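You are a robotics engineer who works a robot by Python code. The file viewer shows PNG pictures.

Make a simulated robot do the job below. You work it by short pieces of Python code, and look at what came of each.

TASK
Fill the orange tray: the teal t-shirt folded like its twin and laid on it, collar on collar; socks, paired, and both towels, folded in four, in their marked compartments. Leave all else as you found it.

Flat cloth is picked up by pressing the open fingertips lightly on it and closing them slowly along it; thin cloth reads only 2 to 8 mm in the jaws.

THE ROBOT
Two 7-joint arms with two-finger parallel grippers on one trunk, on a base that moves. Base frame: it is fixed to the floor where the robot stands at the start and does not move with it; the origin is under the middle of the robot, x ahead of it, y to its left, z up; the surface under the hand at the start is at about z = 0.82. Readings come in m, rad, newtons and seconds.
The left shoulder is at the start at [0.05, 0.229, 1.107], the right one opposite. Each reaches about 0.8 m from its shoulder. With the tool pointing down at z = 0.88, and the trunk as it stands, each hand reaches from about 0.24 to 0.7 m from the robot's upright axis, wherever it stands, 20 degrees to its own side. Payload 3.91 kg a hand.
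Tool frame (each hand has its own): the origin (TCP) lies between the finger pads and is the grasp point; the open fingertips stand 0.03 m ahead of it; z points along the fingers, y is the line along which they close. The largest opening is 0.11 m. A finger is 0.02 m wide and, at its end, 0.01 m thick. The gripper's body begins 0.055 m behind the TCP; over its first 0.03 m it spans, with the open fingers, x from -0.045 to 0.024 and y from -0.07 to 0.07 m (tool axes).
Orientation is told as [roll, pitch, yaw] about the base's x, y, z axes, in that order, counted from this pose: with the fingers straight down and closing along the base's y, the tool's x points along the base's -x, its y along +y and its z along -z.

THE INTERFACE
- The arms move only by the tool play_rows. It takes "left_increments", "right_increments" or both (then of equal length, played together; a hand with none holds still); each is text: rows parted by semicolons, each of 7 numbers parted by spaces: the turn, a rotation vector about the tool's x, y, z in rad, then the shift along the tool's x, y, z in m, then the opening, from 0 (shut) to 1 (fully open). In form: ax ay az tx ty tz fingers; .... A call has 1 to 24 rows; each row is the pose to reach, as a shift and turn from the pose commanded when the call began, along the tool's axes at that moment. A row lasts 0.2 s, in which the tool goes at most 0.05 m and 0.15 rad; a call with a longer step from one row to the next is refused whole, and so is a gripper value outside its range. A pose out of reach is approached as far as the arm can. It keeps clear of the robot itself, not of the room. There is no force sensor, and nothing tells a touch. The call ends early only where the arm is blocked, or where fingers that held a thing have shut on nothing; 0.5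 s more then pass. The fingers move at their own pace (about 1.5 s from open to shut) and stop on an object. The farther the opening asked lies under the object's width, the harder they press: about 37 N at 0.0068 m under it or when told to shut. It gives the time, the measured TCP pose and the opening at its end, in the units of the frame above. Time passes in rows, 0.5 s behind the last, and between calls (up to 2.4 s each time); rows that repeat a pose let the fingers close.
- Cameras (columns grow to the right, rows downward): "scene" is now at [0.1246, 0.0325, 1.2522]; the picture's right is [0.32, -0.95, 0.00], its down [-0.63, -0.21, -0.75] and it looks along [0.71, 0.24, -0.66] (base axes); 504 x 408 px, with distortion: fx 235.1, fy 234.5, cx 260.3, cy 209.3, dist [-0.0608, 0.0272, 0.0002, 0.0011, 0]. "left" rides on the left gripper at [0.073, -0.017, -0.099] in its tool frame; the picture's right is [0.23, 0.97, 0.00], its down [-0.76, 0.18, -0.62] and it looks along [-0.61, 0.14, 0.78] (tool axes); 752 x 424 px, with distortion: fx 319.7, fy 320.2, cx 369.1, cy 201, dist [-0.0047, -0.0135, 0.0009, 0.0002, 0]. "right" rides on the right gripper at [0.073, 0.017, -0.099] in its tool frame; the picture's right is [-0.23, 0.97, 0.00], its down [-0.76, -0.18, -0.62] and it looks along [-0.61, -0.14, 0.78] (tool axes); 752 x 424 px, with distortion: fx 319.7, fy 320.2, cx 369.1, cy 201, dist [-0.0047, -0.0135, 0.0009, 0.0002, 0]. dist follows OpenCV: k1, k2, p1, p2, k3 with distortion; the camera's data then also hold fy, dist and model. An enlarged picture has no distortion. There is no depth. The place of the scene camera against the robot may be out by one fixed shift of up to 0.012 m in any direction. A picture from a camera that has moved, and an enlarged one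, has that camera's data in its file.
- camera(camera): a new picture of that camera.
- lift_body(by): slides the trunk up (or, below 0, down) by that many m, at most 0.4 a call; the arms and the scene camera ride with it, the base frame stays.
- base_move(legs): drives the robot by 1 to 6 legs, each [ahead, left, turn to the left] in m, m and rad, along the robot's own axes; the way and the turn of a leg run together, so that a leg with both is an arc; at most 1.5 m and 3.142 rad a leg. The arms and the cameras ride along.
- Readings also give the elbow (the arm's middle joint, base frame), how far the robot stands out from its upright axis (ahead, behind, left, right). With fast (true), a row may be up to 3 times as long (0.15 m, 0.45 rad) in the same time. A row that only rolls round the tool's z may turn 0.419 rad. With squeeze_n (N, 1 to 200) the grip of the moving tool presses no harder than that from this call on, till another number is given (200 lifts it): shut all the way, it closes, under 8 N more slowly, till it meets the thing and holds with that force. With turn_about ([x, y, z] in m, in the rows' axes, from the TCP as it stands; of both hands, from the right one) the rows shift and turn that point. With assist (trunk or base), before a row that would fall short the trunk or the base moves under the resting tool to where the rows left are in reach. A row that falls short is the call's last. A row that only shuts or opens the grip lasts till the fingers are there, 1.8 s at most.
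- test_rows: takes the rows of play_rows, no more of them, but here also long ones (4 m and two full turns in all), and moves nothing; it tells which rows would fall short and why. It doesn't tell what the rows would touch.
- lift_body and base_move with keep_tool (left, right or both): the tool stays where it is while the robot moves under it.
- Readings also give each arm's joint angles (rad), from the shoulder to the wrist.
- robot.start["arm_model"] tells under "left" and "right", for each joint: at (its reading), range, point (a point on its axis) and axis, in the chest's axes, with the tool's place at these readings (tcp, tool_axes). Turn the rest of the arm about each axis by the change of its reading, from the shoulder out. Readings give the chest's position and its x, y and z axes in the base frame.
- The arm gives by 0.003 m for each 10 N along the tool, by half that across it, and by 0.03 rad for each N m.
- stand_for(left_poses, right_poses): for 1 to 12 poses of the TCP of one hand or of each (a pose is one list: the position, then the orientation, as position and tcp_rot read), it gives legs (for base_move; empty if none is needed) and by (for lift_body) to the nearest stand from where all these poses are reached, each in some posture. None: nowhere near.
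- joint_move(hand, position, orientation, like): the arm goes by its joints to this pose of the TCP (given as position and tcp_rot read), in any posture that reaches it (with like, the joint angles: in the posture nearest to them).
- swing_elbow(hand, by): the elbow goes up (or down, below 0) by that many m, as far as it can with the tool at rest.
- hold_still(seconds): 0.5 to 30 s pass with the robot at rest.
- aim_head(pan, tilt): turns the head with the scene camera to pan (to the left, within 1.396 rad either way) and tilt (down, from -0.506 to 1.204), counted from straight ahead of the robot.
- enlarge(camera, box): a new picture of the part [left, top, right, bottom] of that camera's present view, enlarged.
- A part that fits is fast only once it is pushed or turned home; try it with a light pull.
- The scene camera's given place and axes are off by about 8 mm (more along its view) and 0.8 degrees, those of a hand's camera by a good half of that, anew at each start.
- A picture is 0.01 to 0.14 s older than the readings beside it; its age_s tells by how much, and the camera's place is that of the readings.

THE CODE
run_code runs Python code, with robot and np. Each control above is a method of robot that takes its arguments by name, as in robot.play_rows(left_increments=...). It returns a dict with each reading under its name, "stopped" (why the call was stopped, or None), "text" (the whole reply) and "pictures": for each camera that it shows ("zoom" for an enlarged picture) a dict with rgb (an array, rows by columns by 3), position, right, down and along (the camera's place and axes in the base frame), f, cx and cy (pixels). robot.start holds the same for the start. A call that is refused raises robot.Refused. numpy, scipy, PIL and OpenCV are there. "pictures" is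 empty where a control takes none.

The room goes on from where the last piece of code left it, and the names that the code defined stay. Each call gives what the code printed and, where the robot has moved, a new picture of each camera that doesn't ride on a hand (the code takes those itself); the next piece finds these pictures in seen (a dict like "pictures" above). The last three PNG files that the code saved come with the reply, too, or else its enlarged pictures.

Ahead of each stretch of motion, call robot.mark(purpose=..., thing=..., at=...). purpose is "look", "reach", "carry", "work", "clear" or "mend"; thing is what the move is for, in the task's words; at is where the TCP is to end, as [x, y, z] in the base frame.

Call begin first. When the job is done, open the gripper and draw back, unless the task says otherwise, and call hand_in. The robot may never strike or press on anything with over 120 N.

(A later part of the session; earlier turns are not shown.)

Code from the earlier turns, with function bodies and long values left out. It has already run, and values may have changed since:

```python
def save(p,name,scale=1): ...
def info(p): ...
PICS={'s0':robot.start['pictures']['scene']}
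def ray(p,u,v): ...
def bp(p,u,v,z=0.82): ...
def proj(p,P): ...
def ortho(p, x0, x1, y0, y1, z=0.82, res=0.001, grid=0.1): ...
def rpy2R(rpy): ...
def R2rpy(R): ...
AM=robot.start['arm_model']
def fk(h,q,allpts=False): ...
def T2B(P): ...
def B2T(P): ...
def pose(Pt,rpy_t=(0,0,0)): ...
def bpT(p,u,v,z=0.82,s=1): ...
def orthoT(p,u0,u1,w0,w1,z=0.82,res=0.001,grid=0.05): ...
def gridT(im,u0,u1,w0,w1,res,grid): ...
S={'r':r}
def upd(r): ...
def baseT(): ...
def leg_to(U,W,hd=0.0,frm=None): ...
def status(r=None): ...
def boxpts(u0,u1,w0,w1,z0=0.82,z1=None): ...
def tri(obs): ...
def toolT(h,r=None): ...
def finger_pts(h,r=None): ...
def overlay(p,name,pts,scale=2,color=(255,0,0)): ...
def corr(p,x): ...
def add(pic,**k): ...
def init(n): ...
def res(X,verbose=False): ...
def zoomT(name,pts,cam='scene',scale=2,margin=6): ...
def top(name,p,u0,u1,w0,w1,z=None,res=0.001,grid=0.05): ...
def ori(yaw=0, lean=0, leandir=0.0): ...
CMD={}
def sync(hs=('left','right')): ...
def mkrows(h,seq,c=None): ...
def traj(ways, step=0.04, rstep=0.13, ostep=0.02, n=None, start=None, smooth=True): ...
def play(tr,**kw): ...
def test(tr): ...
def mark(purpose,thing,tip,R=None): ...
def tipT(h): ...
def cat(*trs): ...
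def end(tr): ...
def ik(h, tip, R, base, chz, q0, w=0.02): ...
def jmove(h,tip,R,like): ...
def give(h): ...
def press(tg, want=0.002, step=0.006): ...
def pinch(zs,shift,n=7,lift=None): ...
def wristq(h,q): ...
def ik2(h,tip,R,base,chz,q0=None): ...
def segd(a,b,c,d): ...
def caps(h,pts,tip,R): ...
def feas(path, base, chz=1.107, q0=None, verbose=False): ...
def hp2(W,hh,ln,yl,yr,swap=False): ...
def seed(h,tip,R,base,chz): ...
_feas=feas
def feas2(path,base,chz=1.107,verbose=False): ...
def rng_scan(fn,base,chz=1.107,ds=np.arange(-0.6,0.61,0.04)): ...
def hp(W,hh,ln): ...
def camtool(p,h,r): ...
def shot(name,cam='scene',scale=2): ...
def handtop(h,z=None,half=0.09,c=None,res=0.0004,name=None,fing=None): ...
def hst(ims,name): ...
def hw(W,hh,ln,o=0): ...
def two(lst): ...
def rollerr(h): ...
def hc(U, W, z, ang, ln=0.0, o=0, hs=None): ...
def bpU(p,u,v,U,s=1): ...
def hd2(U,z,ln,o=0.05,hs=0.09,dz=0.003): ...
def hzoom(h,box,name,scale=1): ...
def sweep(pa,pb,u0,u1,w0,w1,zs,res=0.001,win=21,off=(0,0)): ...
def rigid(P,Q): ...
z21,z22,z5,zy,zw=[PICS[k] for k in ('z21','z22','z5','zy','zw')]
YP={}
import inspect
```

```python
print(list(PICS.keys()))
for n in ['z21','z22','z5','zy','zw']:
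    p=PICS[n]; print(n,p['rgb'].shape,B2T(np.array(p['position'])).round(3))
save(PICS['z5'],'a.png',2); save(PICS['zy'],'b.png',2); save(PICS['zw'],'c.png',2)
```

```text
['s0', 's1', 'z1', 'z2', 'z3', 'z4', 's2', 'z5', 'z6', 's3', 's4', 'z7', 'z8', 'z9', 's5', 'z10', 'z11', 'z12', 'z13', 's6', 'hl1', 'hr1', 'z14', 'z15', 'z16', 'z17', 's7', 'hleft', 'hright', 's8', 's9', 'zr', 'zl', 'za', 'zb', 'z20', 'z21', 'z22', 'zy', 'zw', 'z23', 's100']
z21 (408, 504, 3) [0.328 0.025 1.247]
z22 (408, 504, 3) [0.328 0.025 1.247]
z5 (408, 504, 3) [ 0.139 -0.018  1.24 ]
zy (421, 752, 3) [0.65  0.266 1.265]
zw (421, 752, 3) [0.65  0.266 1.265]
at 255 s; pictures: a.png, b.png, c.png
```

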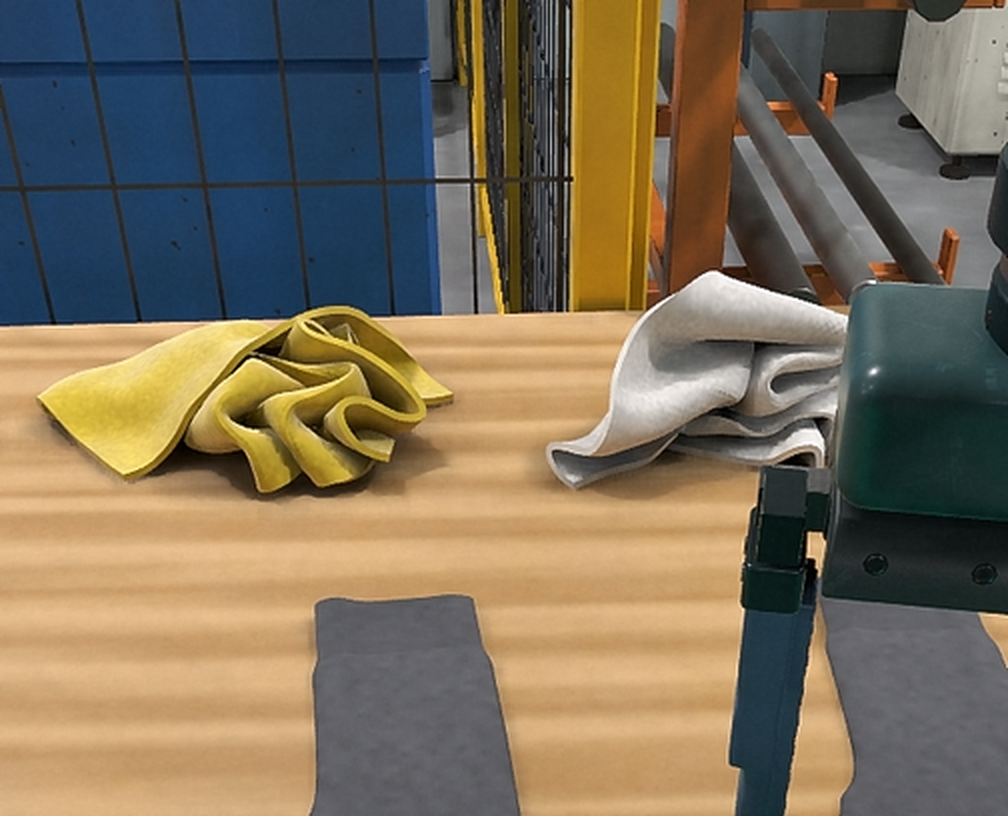

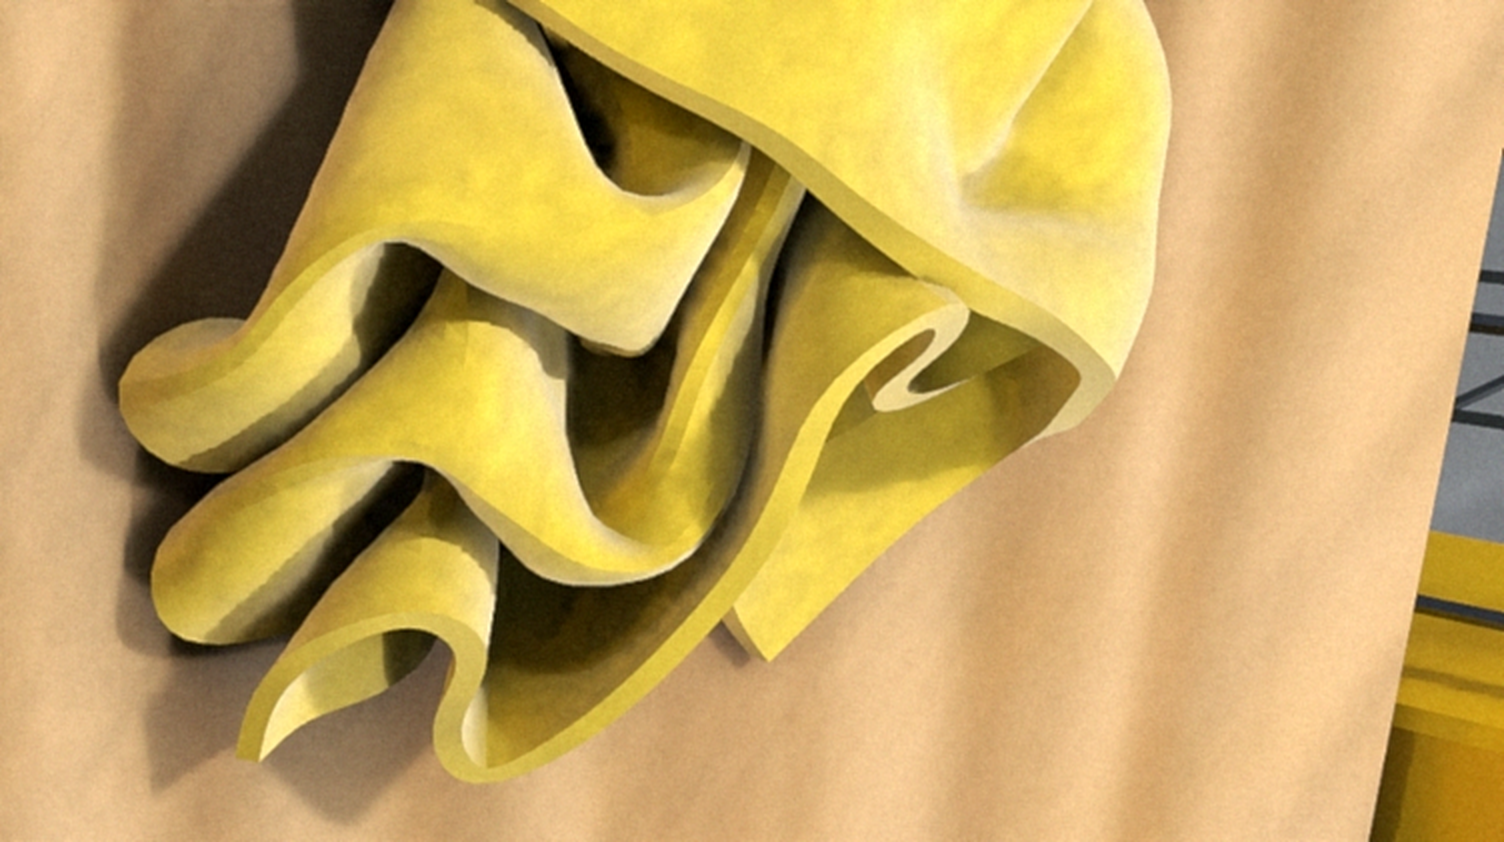

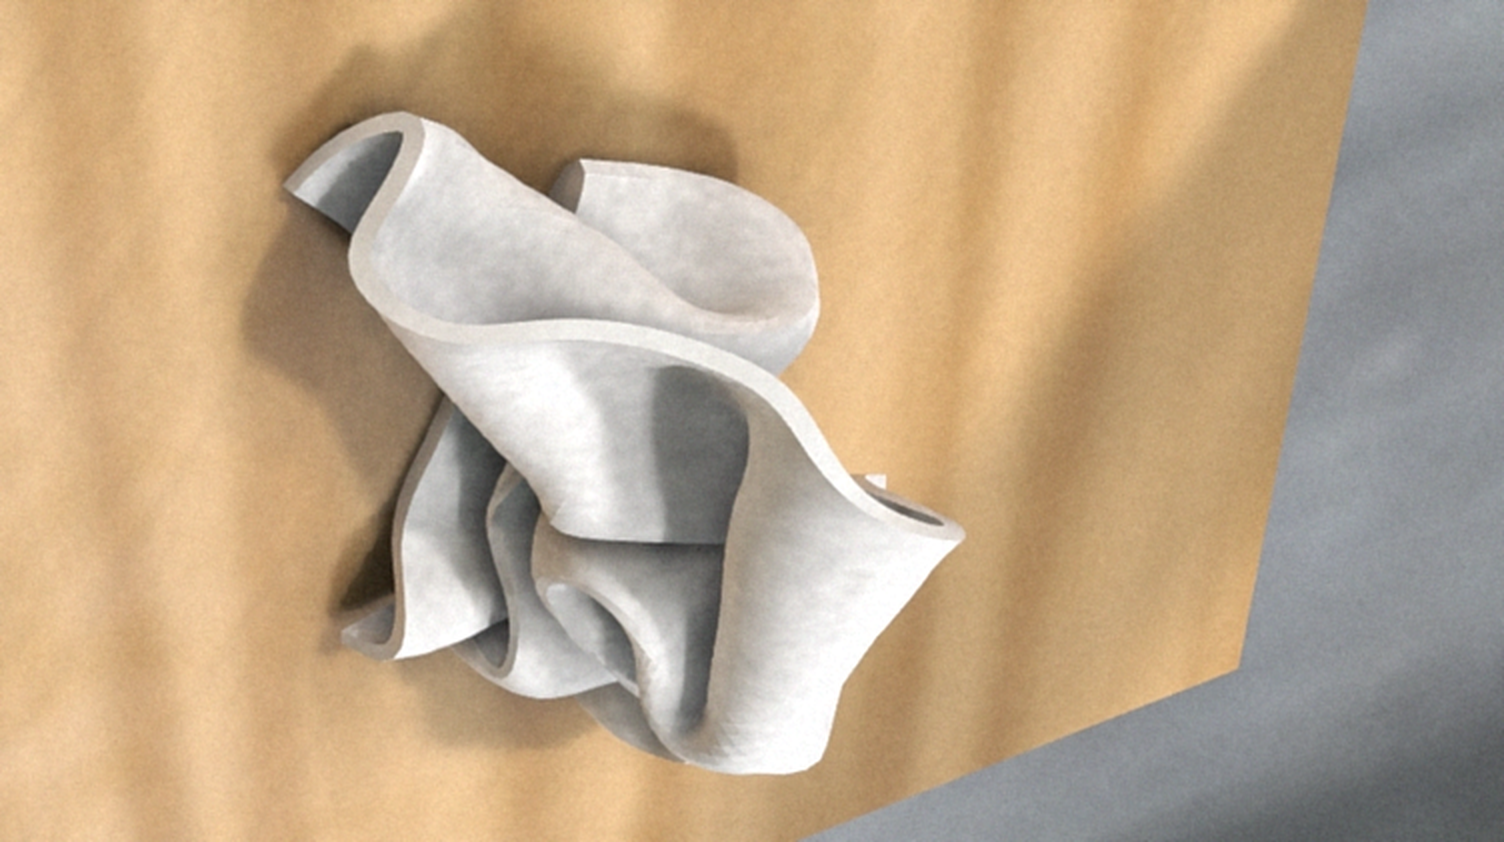

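```python
save(PICS['z21'],'a.png',2); save(PICS['z22'],'b.png',2)
print(YP)
for h in ('left','right'): print(h, np.array(AM[h]['range']).round(2).tolist())
```

```text
{'C1': (array([0.9164, 0.1584, 0.8248]), array([0.0001, 0.0001])), 'C2': (array([ 1.0193, -0.0352,  0.8187]), array([0.0035, 0.0039, 0.0073])), 'C3': (array([0.9089, 0.005 , 0.8364]), array([0.0032, 0.0031, 0.0061])), 'Lfold': (array([1.0001, 0.2189, 0.8329]), array([0.0003, 0.0003])), 'top': (array([1.0223, 0.0279, 0.8767]), array([0.0036, 0.006 , 0.0076])), 'loop3': (array([ 0.9456, -0.0151,  0.8437]), array([0.0031, 0.0033, 0.0063])), 'curl': (array([0.9944, 0.053 , 0.8807]), array([0.0025, 0.0039, 0.0055])), 'W1': (array([ 0.8989, -0.1015,  0.8184]), array([0.0037, 0.0035, 0.0071])), 'W1loop': (array([ 0.9208, -0.0877,  0.8312]), array([0.0032, 0.0026, 0.0056])), 'W2': (array([ 0.9008, -0.2497,  0.8225]), array([0.0065, 0.0065])), 'Wtop': (array([ 0.9806, -0.1897,  0.9103]), array([0.0044, 0.0046, 0.0084])), 'Wr': (array([ 0.9845, -0.3017,  0.875 ]), array([0.0078, 0.0078]))}
left [[-1.15, 2.97], [-0.4, 2.57], [-2.57, 2.57], [0.03, 2.51], [-2.86, 2.86], [-2.01, 2.01], [-3.0, 3.0]]
right [[-1.15, 2.97], [-0.4, 2.57], [-2.57, 2.57], [0.03, 2.51], [-2.86, 2.86], [-2.01, 2.01], [-3.0, 3.0]]
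at 255 s; pictures: a.png, b.png
```

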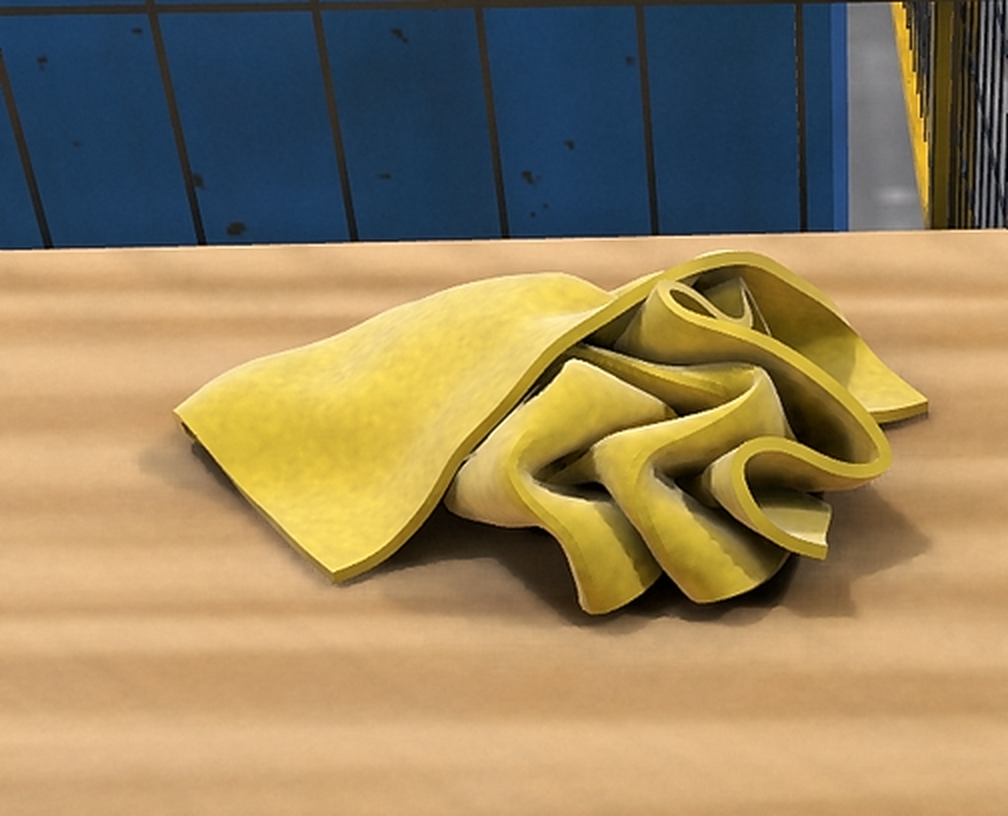

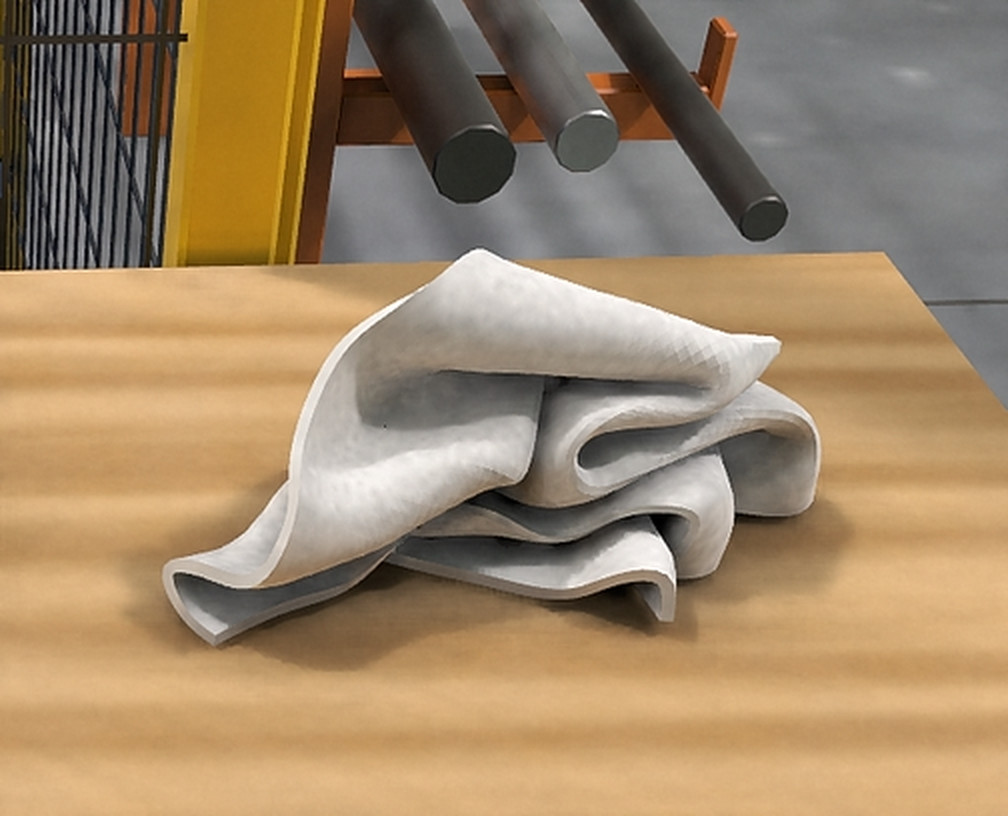

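```python
print(S['r']['text'][:1500])
zy=PICS['zy']; z21=PICS['z21']; z5=PICS['z5']
for nm,(u,v) in dict(C2=(765,652),e1=(900,535),e2=(1030,445),o1=(735,607)).items(): print('zy',nm,bpT(zy,u,v,0.822,2).round(3))
for nm,(u,v) in dict(C2=(927,402),e1=(885,362),e2=(850,328),o1=(868,414),C1=(333,573),l1=(260,500),L=(175,412)).items(): print('z21',nm,bpT(z21,u,v,0.822,2).round(3))
for nm,(u,v) in dict(C2=(452,395),e1=(425,373),o1=(425,400),C1=(126,473),L=(38,397)).items(): print('z5',nm,bpT(z5,u,v,0.822,2).round(3))
top('a',zy,0.86,1.12,-0.08,0.14,z=0.822,res=0.0003,grid=0.02)
top('b',z21,0.86,1.12,-0.08,0.26,z=0.822,res=0.0004,grid=0.02)
```

```text
time: 255.3
left_position: [0.228, 1.561, 1.0204]
left_tcp_rot: [-0.003, 0.005, -2.901]
left_opening: 0.04
left_joint angles: [2.0, 1.005, -1.752, 2.037, -1.292, 1.632, 1.019]
left_elbow: [0.001, 1.7569, 1.186]
right_position: [0.4718, 1.0972, 1.0]
right_tcp_rot: [-0.004, 0.002, -1.246]
right_opening: 0.045
right_joint angles: [1.766, 0.817, -1.623, 1.478, -1.442, 1.676, -0.991]
right_elbow: [0.273, 0.8749, 1.157]
left joints allow a turn about the tool's z of: [4.014, -1.92]
trunk travel left (down, up): [-0.333, 0.17]
robot x, y, heading: [-0.0961, 1.2369, 0.242]
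stands out: [0.58, 0.3, 0.54, 0.51]
chest position: [-0.0968, 1.239, 1.1136]
chest axes: [[0.9715, 0.2371, 0.0], [-0.2371, 0.9715, 0.0001], [0.0001, -0.0001, 1.0]]
head pan, tilt: [0.349, 0.698]
zy C2 [ 1.023 -0.039  0.822]
zy e1 [ 1.048 -0.027  0.822]
zy e2 [ 1.072 -0.021  0.822]
zy o1 [ 1.017 -0.026  0.822]
z21 C2 [ 1.01  -0.033  0.822]
z21 e1 [ 1.037 -0.02   0.822]
z21 e2 [ 1.061 -0.009  0.822]
z21 o1 [ 1.003 -0.012  0.822]
z21 C1 [0.921 0.16  0.822]
z21 l1 [0.963 0.188 0.822]
z21 L [1.018 0.224 0.822]
z5 C2 [ 1.009 -0.032  0.822]
z5 e1 [ 1.041 -0.016  0.822]
z5 o1 [ 1.003 -0.015  0.822]
z5 C1 [0.923 0.159 0.822]
z5 L [1.025 0.226 0.822]
at 255 s; pictures: a.png, b.png
```

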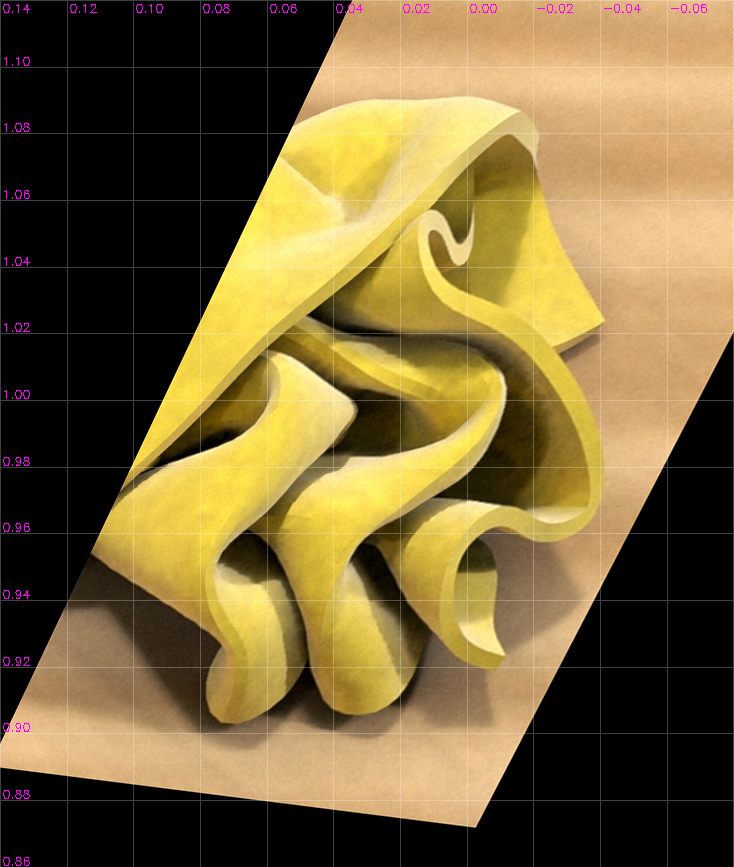

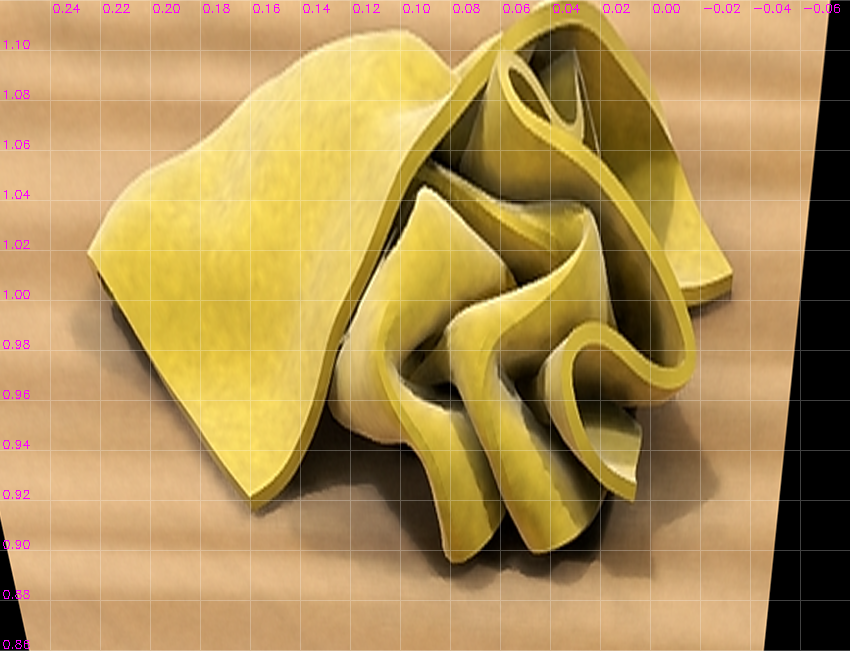

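```python
def oriD(dirang,lean):
    # fingers lean toward table direction dirang; camera (tool +x) on the upper side; fingers level
    return ori(dirang+np.pi,lean,dirang)
def wrap(a): return (a+np.pi)%(2*np.pi)-np.pi
R=oriD(0.44,0.75); print(R.round(2))
aL=np.arctan2(-0.81,0.59); aR=0.44
pL=np.array([0.937,0.155,0.822]); pR=np.array([1.02,-0.014,0.822])
for hd in (0,0.08,0.16):
  for Wb in (0.0,0.07,0.14):
    for chz in (1.11,1.05):
      for lL,lR in ((0.6,0.75),(0.75,0.8)):
        path=[{'left':(pL,oriD(aL,lL)),'right':(pR,oriD(aR,lR))}]
        print(hd,Wb,chz,lL,lR,feas2(path,[0.24,Wb,hd],chz))
```

```text
[[ 0.66  0.43  0.62]
 [ 0.31 -0.9   0.29]
 [ 0.68 -0.   -0.73]]
0 0.0 1.11 0.6 0.75 (np.float64(0.0658), np.float64(0.0), np.float64(0.124))
0 0.0 1.11 0.75 0.8 (np.float64(0.0976), np.float64(0.0), np.float64(0.123))
0 0.0 1.05 0.6 0.75 (np.float64(0.0761), np.float64(0.0), np.float64(0.124))
0 0.0 1.05 0.75 0.8 (np.float64(0.027), np.float64(0.0), np.float64(0.123))
0 0.07 1.11 0.6 0.75 (np.float64(0.0519), np.float64(0.0), np.float64(0.124))
0 0.07 1.11 0.75 0.8 (np.float64(0.0001), np.float64(0.0), np.float64(0.123))
0 0.07 1.05 0.6 0.75 (np.float64(0.0), np.float64(0.1), np.float64(0.124))
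0 0.07 1.05 0.75 0.8 (np.float64(0.0), np.float64(0.21), np.float64(0.123))
0 0.14 1.11 0.6 0.75 (np.float64(0.0033), np.float64(0.0), np.float64(0.124))
0 0.14 1.11 0.75 0.8 (np.float64(0.0), np.float64(0.12), np.float64(0.123))
0 0.14 1.05 0.6 0.75 (np.float64(0.0), np.float64(0.2), np.float64(0.124))
0 0.14 1.05 0.75 0.8 (np.float64(0.0), np.float64(0.28), np.float64(0.123))
0.08 0.0 1.11 0.6 0.75 (np.float64(0.0041), np.float64(0.0), np.float64(0.124))
0.08 0.0 1.11 0.75 0.8 (np.float64(0.0), np.float64(0.13), np.float64(0.123))
0.08 0.0 1.05 0.6 0.75 (np.float64(0.0), np.float64(0.19), np.float64(0.124))
0.08 0.0 1.05 0.75 0.8 (np.float64(0.0), np.float64(0.29), np.float64(0.123))
0.08 0.07 1.11 0.6 0.75 (np.float64(0.0), np.float64(0.1), np.float64(0.124))
0.08 0.07 1.11 0.75 0.8 (np.float64(0.0), np.float64(0.29), np.float64(0.123))
0.08 0.07 1.05 0.6 0.75 (np.float64(0.0), np.float64(0.23), np.float64(0.124))
0.08 0.07 1.05 0.75 0.8 (np.float64(0.0), np.float64(0.41), np.float64(0.123))
0.08 0.14 1.11 0.6 0.75 (np.float64(0.0479), np.float64(0.0), np.float64(0.124))
0.08 0.14 1.11 0.75 0.8 (np.float64(0.0), np.float64(0.19), np.float64(0.123))
0.08 0.14 1.05 0.6 0.75 (np.float64(0.0), np.float64(0.06), np.float64(0.124))
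0.08 0.14 1.05 0.75 0.8 (np.float64(0.0), np.float64(0.32), np.float64(0.123))
0.16 0.0 1.11 0.6 0.75 (np.float64(0.0937), np.float64(0.0), np.float64(0.124))
0.16 0.0 1.11 0.75 0.8 (np.float64(0.0294), np.float64(0.0), np.float64(0.123))
0.16 0.0 1.05 0.6 0.75 (np.float64(0.0468), np.float64(0.0), np.float64(0.124))
0.16 0.0 1.05 0.75 0.8 (np.float64(0.0), np.float64(0.15), np.float64(0.123))
0.16 0.07 1.11 0.6 0.75 (np.float64(0.1048), np.float64(0.0), np.float64(0.124))
0.16 0.07 1.11 0.75 0.8 (np.float64(0.0224), np.float64(0.0), np.float64(0.123))
0.16 0.07 1.05 0.6 0.75 (np.float64(0.0579), np.float64(0.0), np.float64(0.124))
0.16 0.07 1.05 0.75 0.8 (np.float64(0.0), np.float64(0.16), np.float64(0.123))
0.16 0.14 1.11 0.6 0.75 (np.float64(0.1022), np.float64(0.0), np.float64(0.124))
0.16 0.14 1.11 0.75 0.8 (np.float64(0.0758), np.float64(0.0), np.float64(0.123))
0.16 0.14 1.05 0.6 0.75 (np.float64(0.0715), np.float64(0.0), np.float64(0.124))
0.16 0.14 1.05 0.75 0.8 (np.float64(0.0), np.float64(0.01), np.float64(0.123))
at 255 s; pictures: none, as the robot has not moved
```

```python
mark('reach','yellow towel',[0.935,0.155,0.822])
upd(robot.aim_head(pan=-0.05,tilt=0.62))
upd(robot.base_move(legs=[leg_to(0.24,0.12,0.03)])); sync(); status()
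shot('s101','scene',2)
zoomT('y1',boxpts(0.88,1.1,-0.07,0.25,0.817,0.89))
```

```text
t=266.4 stopped=None base=[0.238 0.136 0.03 ] chestz=1.1135
 left: T=[0.6242 0.384  1.0204] rpyT=[-5.000e-03  2.000e-03 -3.106e+00] open=0.04 elbowT=[0.443 0.622 1.187] q=[1.998, 1.0, -1.754, 2.032, -1.29, 1.634, 1.023]
 right: T=[ 0.7665 -0.1201  1.    ] rpyT=[-0.003  0.002 -1.455] open=0.045 elbowT=[ 0.526 -0.296  1.157] q=[1.766, 0.817, -1.623, 1.478, -1.442, 1.676, -0.991]
at 266 s; pictures: scene, s101.png, y1.png
```

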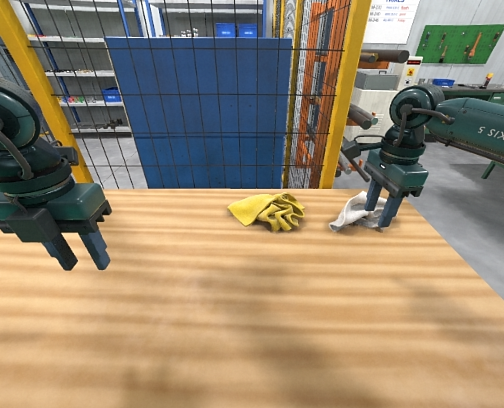

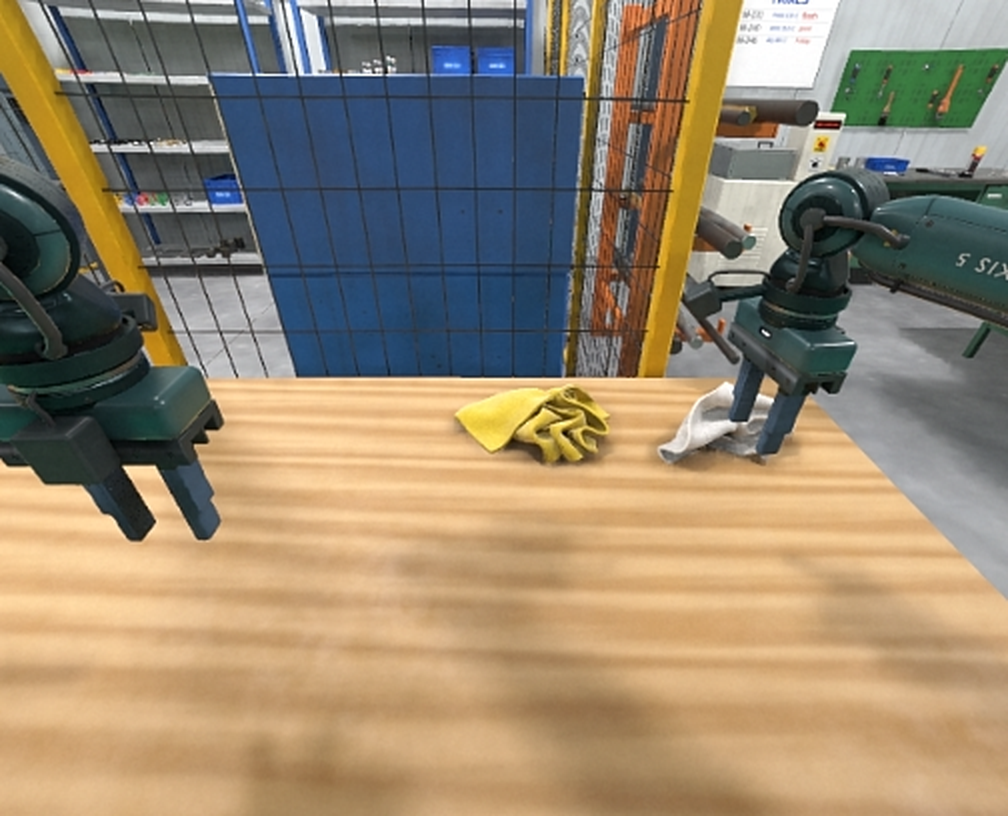

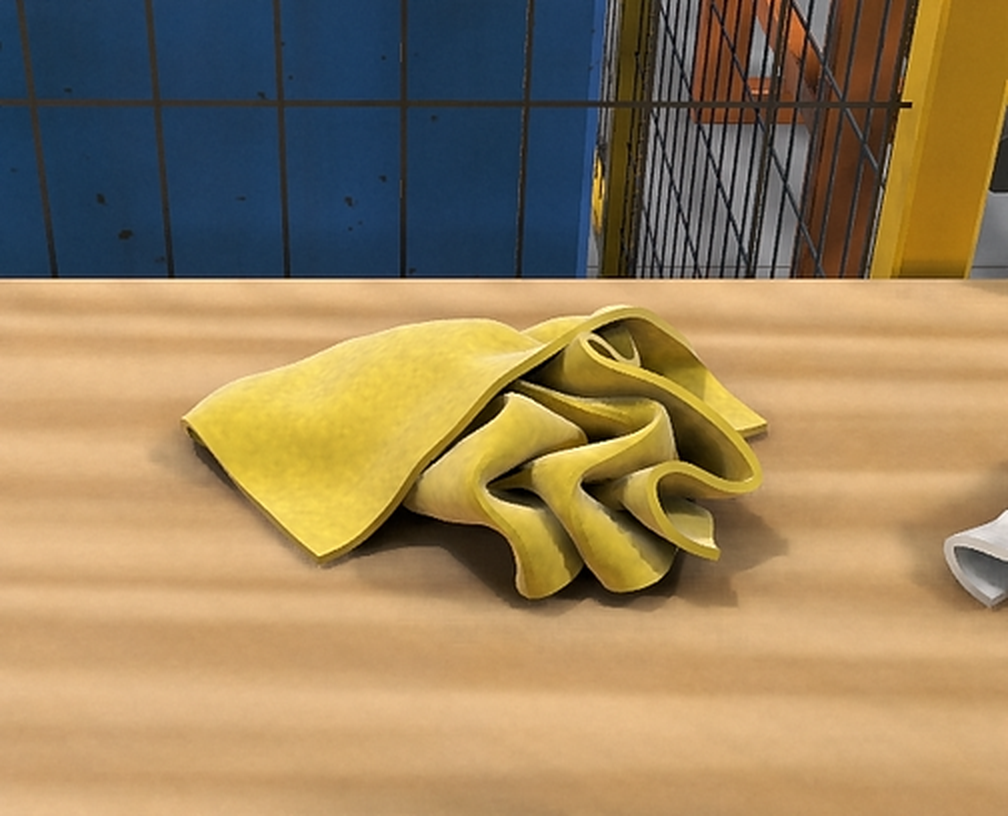

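```python
y1=PICS['y1']
print('C1',bpT(y1,320,556,0.823,2).round(3),'C2',bpT(y1,766,426,0.822,2).round(3))
b=baseT()
for chz in (1.11,1.06,1.03):
  for lL,lR in ((0.6,0.62),(0.6,0.7),(0.7,0.75)):
    print(chz,lL,lR,feas2([{'left':(pL,oriD(aL,lL))}],b,chz),feas2([{'right':(pR,oriD(aR,lR))}],b,chz))
```

```text
C1 [0.921 0.16  0.823] C2 [ 1.009 -0.032  0.822]
1.11 0.6 0.62 (np.float64(0.0), np.float64(0.12), np.float64(0.233)) (np.float64(0.0916), np.float64(0.0), np.float64(0.244))
1.11 0.6 0.7 (np.float64(0.0), np.float64(0.12), np.float64(0.233)) (np.float64(0.0175), np.float64(0.0), np.float64(0.256))
1.11 0.7 0.75 (np.float64(0.0), np.float64(0.27), np.float64(0.248)) (np.float64(0.0), np.float64(0.1), np.float64(0.267))
1.06 0.6 0.62 (np.float64(0.0), np.float64(0.23), np.float64(0.245)) (np.float64(0.0478), np.float64(0.0), np.float64(0.253))
1.06 0.6 0.7 (np.float64(0.0), np.float64(0.23), np.float64(0.245)) (np.float64(0.0), np.float64(0.14), np.float64(0.272))
1.06 0.7 0.75 (np.float64(0.0), np.float64(0.37), np.float64(0.259)) (np.float64(0.0), np.float64(0.25), np.float64(0.281))
1.03 0.6 0.62 (np.float64(0.0), np.float64(0.26), np.float64(0.248)) (np.float64(0.0306), np.float64(0.0), np.float64(0.257))
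1.03 0.6 0.7 (np.float64(0.0), np.float64(0.26), np.float64(0.248)) (np.float64(0.0), np.float64(0.19), np.float64(0.277))
1.03 0.7 0.75 (np.float64(0.0), np.float64(0.4), np.float64(0.262)) (np.float64(0.0), np.float64(0.29), np.float64(0.285))
at 266 s; pictures: none, as the robot has not moved
```

```python
RL=oriD(aL,0.65); RR=oriD(aR,0.72)
mark('reach','yellow towel',pL,RL)
upd(robot.lift_body(by=-0.06)); sync()
preL=pL-0.035*RL[:,2]+[0,0,0.03]; preR=pR-0.035*RR[:,2]+[0,0,0.035]
midL=(np.array([0.82,0.27,0.93]),oriD(aL+0.3,0.45),0.04); midR=(np.array([0.90,-0.07,0.93]),oriD(aR+0.4,0.5),0.036)
t=traj({'left':[midL,(preL,RL,0.036)],'right':[midR,(preR,RR,0.032)]})
r=test(t)
if 'every row' in r['text']:
    play(t); status()
    shot('hl','left',1); shot('hr','right',1); zoomT('y2',boxpts(0.86,1.1,-0.15,0.28,0.817,0.95))
```

```text
test 12 : every row is in reach
rows 12 err {'left': [-0.0001, -0.0001, -0.0003], 'right': [-0.0, 0.0005, -0.0009]} open {'left': 0.0367, 'right': 0.0331}
t=270.7 stopped=None base=[0.238 0.136 0.03 ] chestz=1.0534
 left: T=[0.9138 0.1866 0.9035] rpyT=[0.003 0.647 2.204] open=0.0367 elbowT=[0.586 0.429 1.048] q=[1.548, 0.236, -1.511, 0.857, -1.37, 0.997, -0.421]
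 right: T=[ 0.9812 -0.0317  0.905 ] rpyT=[-2.000e-03  7.190e-01 -2.704e+00] open=0.0331 elbowT=[ 0.589 -0.197  1.047] q=[1.546, 0.443, -1.534, 0.857, -1.609, 0.857, 0.009]
at 271 s; pictures: scene, hl.png, hr.png, y2.png
```

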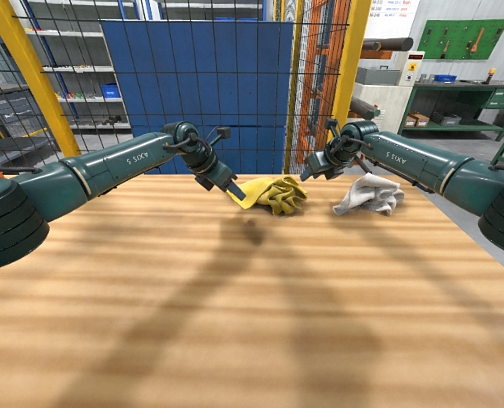

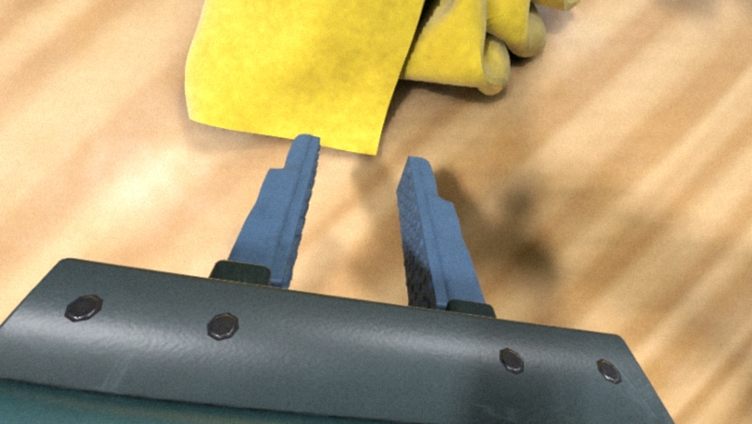

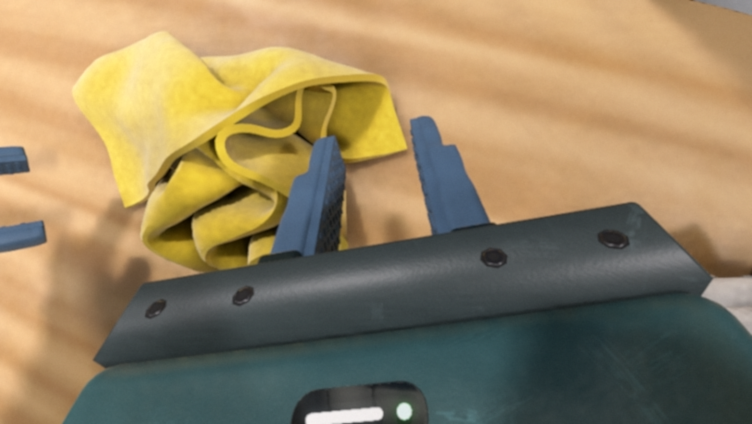

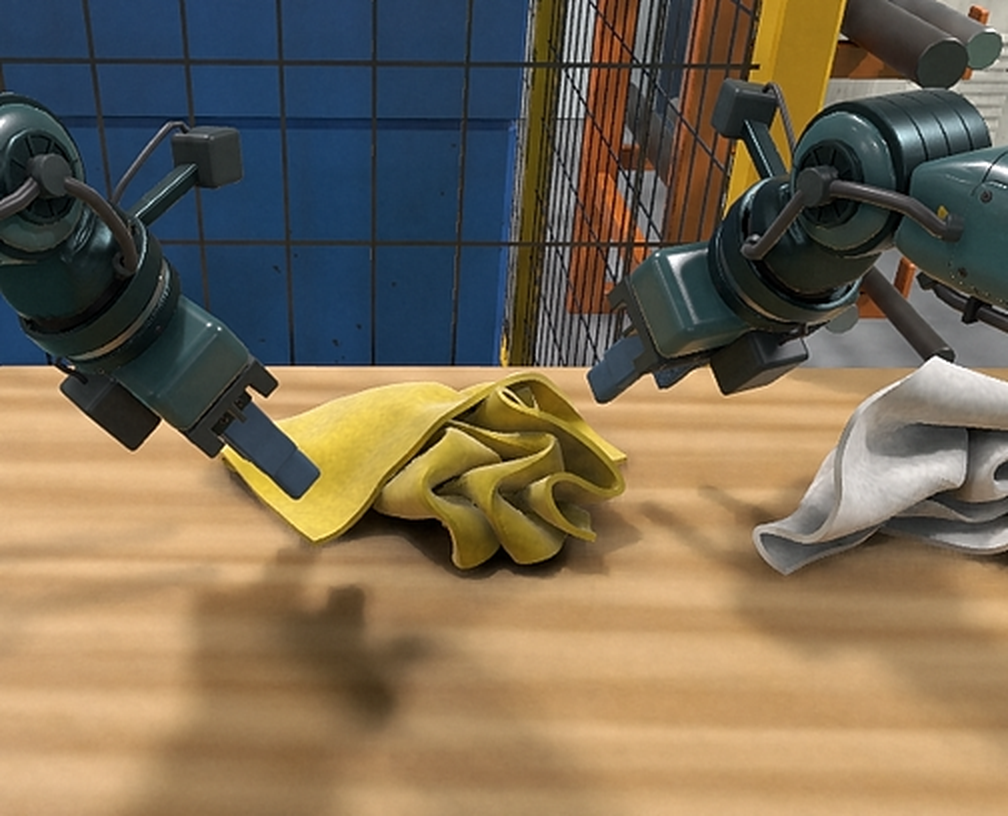

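```python
zl=hzoom('left',[170,0,560,220],'zl',0); zr=hzoom('right',[200,30,480,190],'zr',0)
a=orthoT(zl,0.88,1.04,0.07,0.25,z=0.822,res=0.0003,grid=0.02); b_=orthoT(zr,0.95,1.11,-0.08,0.10,z=0.822,res=0.0003,grid=0.02)
hst([a,b_],'a')
save(zl,'b.png',1.5) if False else None
print(bpT(PICS['hl'],377,154,0.823).round(4), bpT(PICS['hl'],189,118,0.833).round(4), bpT(PICS['hr'],406,150,0.822).round(4))
print(tri([(PICS['hl'],377,154,1),(PICS['y2'],316,535,2),(PICS['hr'],125,207,1)]))
```

```text
[0.922  0.1527 0.823 ] [1.007  0.2185 0.833 ] [ 1.0118 -0.0315  0.822 ]
(array([0.9223, 0.1564, 0.8268]), array([0.0029, 0.0028, 0.0007]))
at 271 s; pictures: a.png
```

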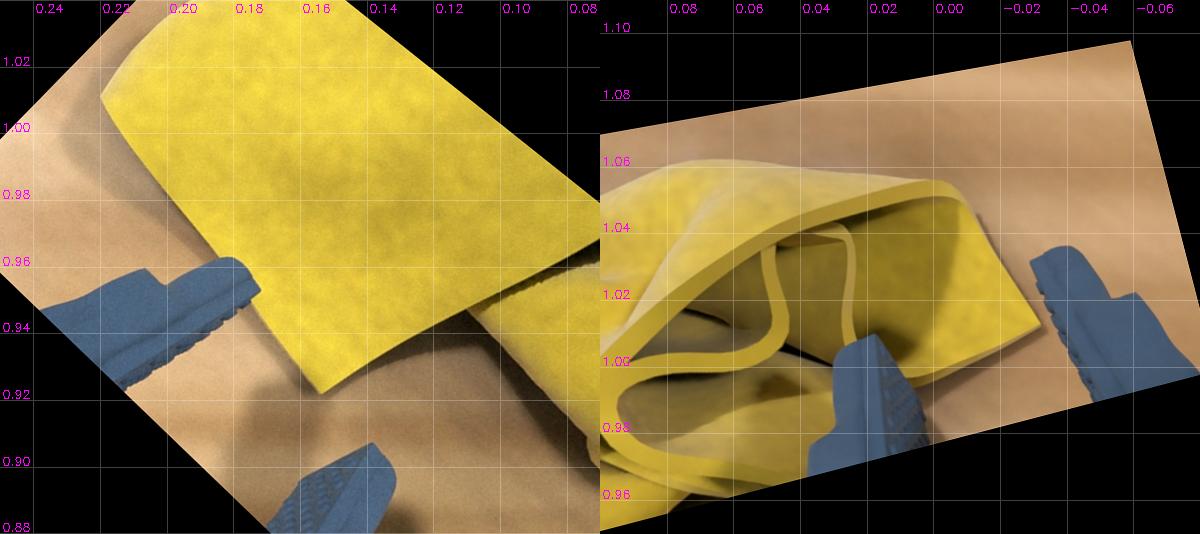

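```python
def dirv(a): return np.array([np.cos(a),np.sin(a),0.0])
C1=np.array([0.922,0.154,0]); C2=np.array([1.012,-0.032,0])
aL=np.arctan2(-0.82,0.57); aR=0.5
nL=dirv(aL+np.pi/2); nR=dirv(aR+np.pi/2)
RL=oriD(aL,0.65); RR=oriD(aR,0.72)
gL=C1+0.023*dirv(aL)+0.023*nL+[0,0,0.832]; gR=C2+0.023*dirv(aR)+0.021*nR+[0,0,0.828]
print(gL,gR)
mark('reach','yellow towel',gL,RL)
t=traj({'left':[(gL-0.008*RL[:,2]+[0,0,0.01],RL,0.032)],'right':[(gR-0.012*RR[:,2]+[0,0,0.006],RR,0.030)]},step=0.02)
t2=traj({'left':[(gL,RL,0.032)],'right':[(gR,RR,0.030)]},step=0.006,start=end(t))
r=test(cat(t,t2))
if 'every row' in r['text']:
    play(cat(t,t2)); print({h:give(h) for h in ('left','right')})
    for k in range(3):
        low=[h for h in ('left','right') if give(h)<0.0009]
        if not low: break
        play(traj({h:[(CMD[h][0]-[0,0,0.003],CMD[h][1],CMD[h][2])] for h in low},n=1))
    print({h:(tipT(h).round(4),give(h).round(4)) for h in ('left','right')})
    shot('hl','left',1); shot('hr','right',1); zoomT('y3',boxpts(0.86,1.1,-0.15,0.28,0.817,0.92))
```

```text
[0.95401325 0.14824222 0.832     ] [ 1.02211646 -0.00254398  0.828     ]
test 6 : every row is in reach
rows 6 err {'left': [-0.0002, 0.0009, 0.004], 'right': [-0.0012, 0.0003, 0.0006]} open {'left': 0.031, 'right': 0.0299}
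{'left': np.float64(0.003972060209576744), 'right': np.float64(0.0005656322069089725)}
rows 1 err {'right': [-0.0008, 0.0001, 0.0025]} open {'right': 0.0302}
{'left': (array([0.9538, 0.1492, 0.8361]), np.float64(0.0041)), 'right': (array([ 1.0214, -0.0024,  0.8275]), np.float64(0.0025))}
at 273 s; pictures: scene, hl.png, hr.png, y3.png
```

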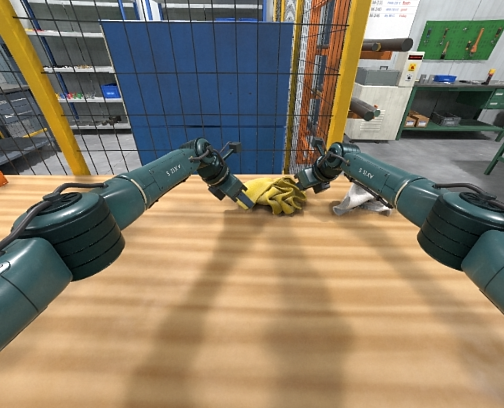

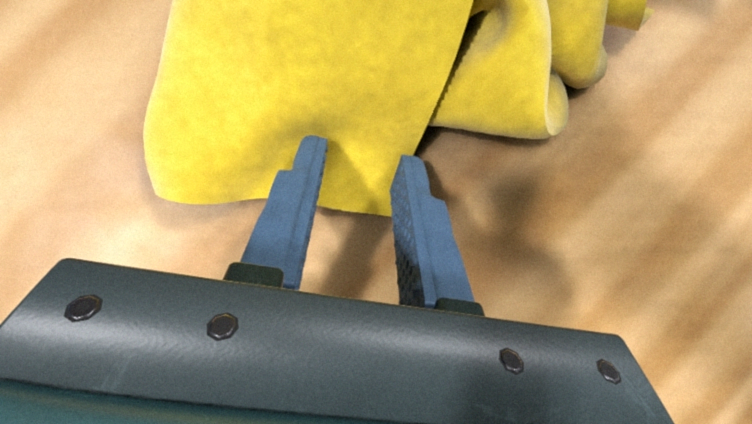

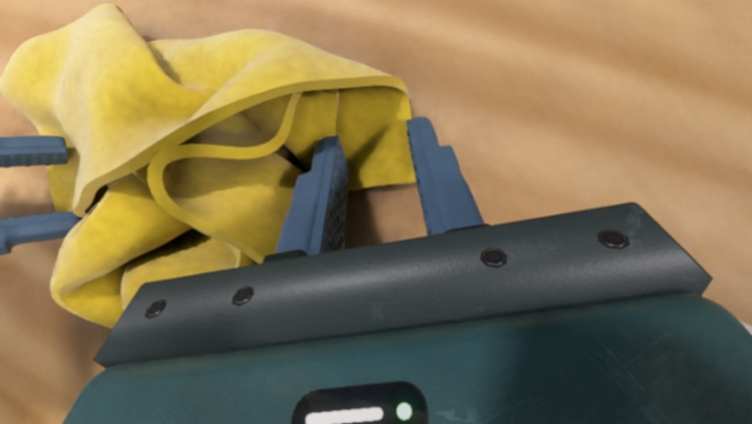

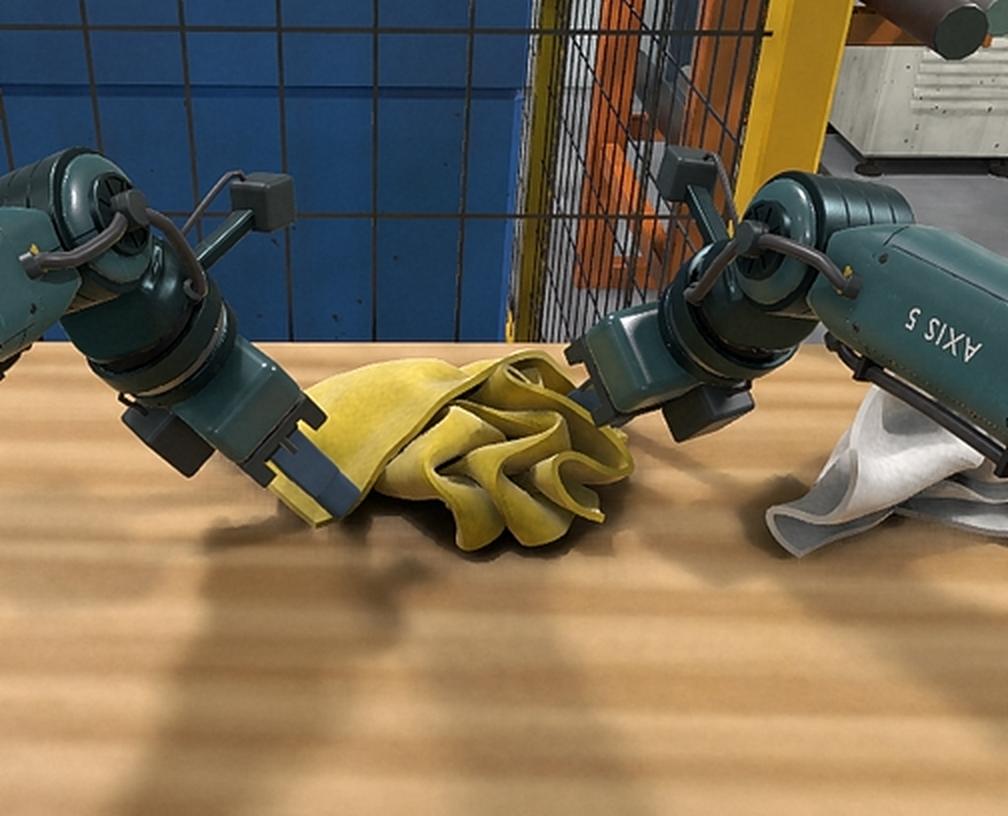

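```python
mark('work','yellow towel',CMD['left'][0]+[0,0,0.02],RL)
pinch({'left':0.8335,'right':0.8252},{'left':0.010*nL[:2],'right':0.008*nR[:2]},n=7,lift={'left':[-0.003,0.003,0.022],'right':[-0.003,-0.006,0.02]})
status()
shot('hl','left',1); shot('hr','right',1); zoomT('y3',boxpts(0.86,1.1,-0.15,0.28,0.817,0.92))
```

```text
STOP/ERR None {'left': array([-0.0008881 , -0.0055918 , -0.01907296]), 'right': array([ 0.00394503,  0.0041005 , -0.0178342 ])}
time: 274.8
left_position: [0.8792, 0.3913, 0.8602]
left_tcp_rot: [-0.004, 0.656, 2.419]
left_opening: 0.005
left_joint angles: [1.487, -0.134, -1.424, 0.143, -1.255, 1.04, -0.869]
left_elbow: [0.4929, 0.4482, 1.0312]
left hand out of reach, approached as far as the arm can: row 7 (row 7: the arm is stretched; short by 0.003 m and 0.0 rad)
right_position: [0.9736, 0.2363, 0.8499]
right_tcp_rot: [0.004, 0.721, -2.391]
right_opening: 0.0047
right_joint angles: [1.442, 0.248, -1.468, 0.522, -1.515, 0.796, -0.278]
right_elbow: [0.6169, 0.012, 1.016]
left joints allow a turn about the tool's z of: [2.094, -3.84]
right joints allow a turn about the tool's z of: [3.316, -2.618]
trunk travel left (down, up): [-0.274, 0.229]
robot x, y, heading: [0.1979, 0.1893, 0.275]
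stands out: [0.79, 0.3, 0.3, 0.34]
chest position: [0.1981, 0.19, 1.0533]
chest axes: [[0.9619, 0.2734, 0.0015], [-0.2734, 0.9619, 0.0], [-0.0015, -0.0004, 1.0]]
head pan, tilt: [-0.051, 0.62]
t=274.8 stopped=None base=[0.238 0.136 0.03 ] chestz=1.0533
 left: T=[0.9479 0.1664 0.8602] rpyT=[-0.004  0.656  2.174] open=0.005 elbowT=[0.587 0.315 1.031] q=[1.487, -0.134, -1.424, 0.143, -1.255, 1.04, -0.869]
 right: T=[ 1.0018 -0.0069  0.8499] rpyT=[ 0.004  0.721 -2.636] open=0.0047 elbowT=[ 0.601 -0.138  1.016] q=[1.442, 0.248, -1.468, 0.522, -1.515, 0.796, -0.278]
at 275 s; pictures: scene, hl.png, hr.png, y3.png
```

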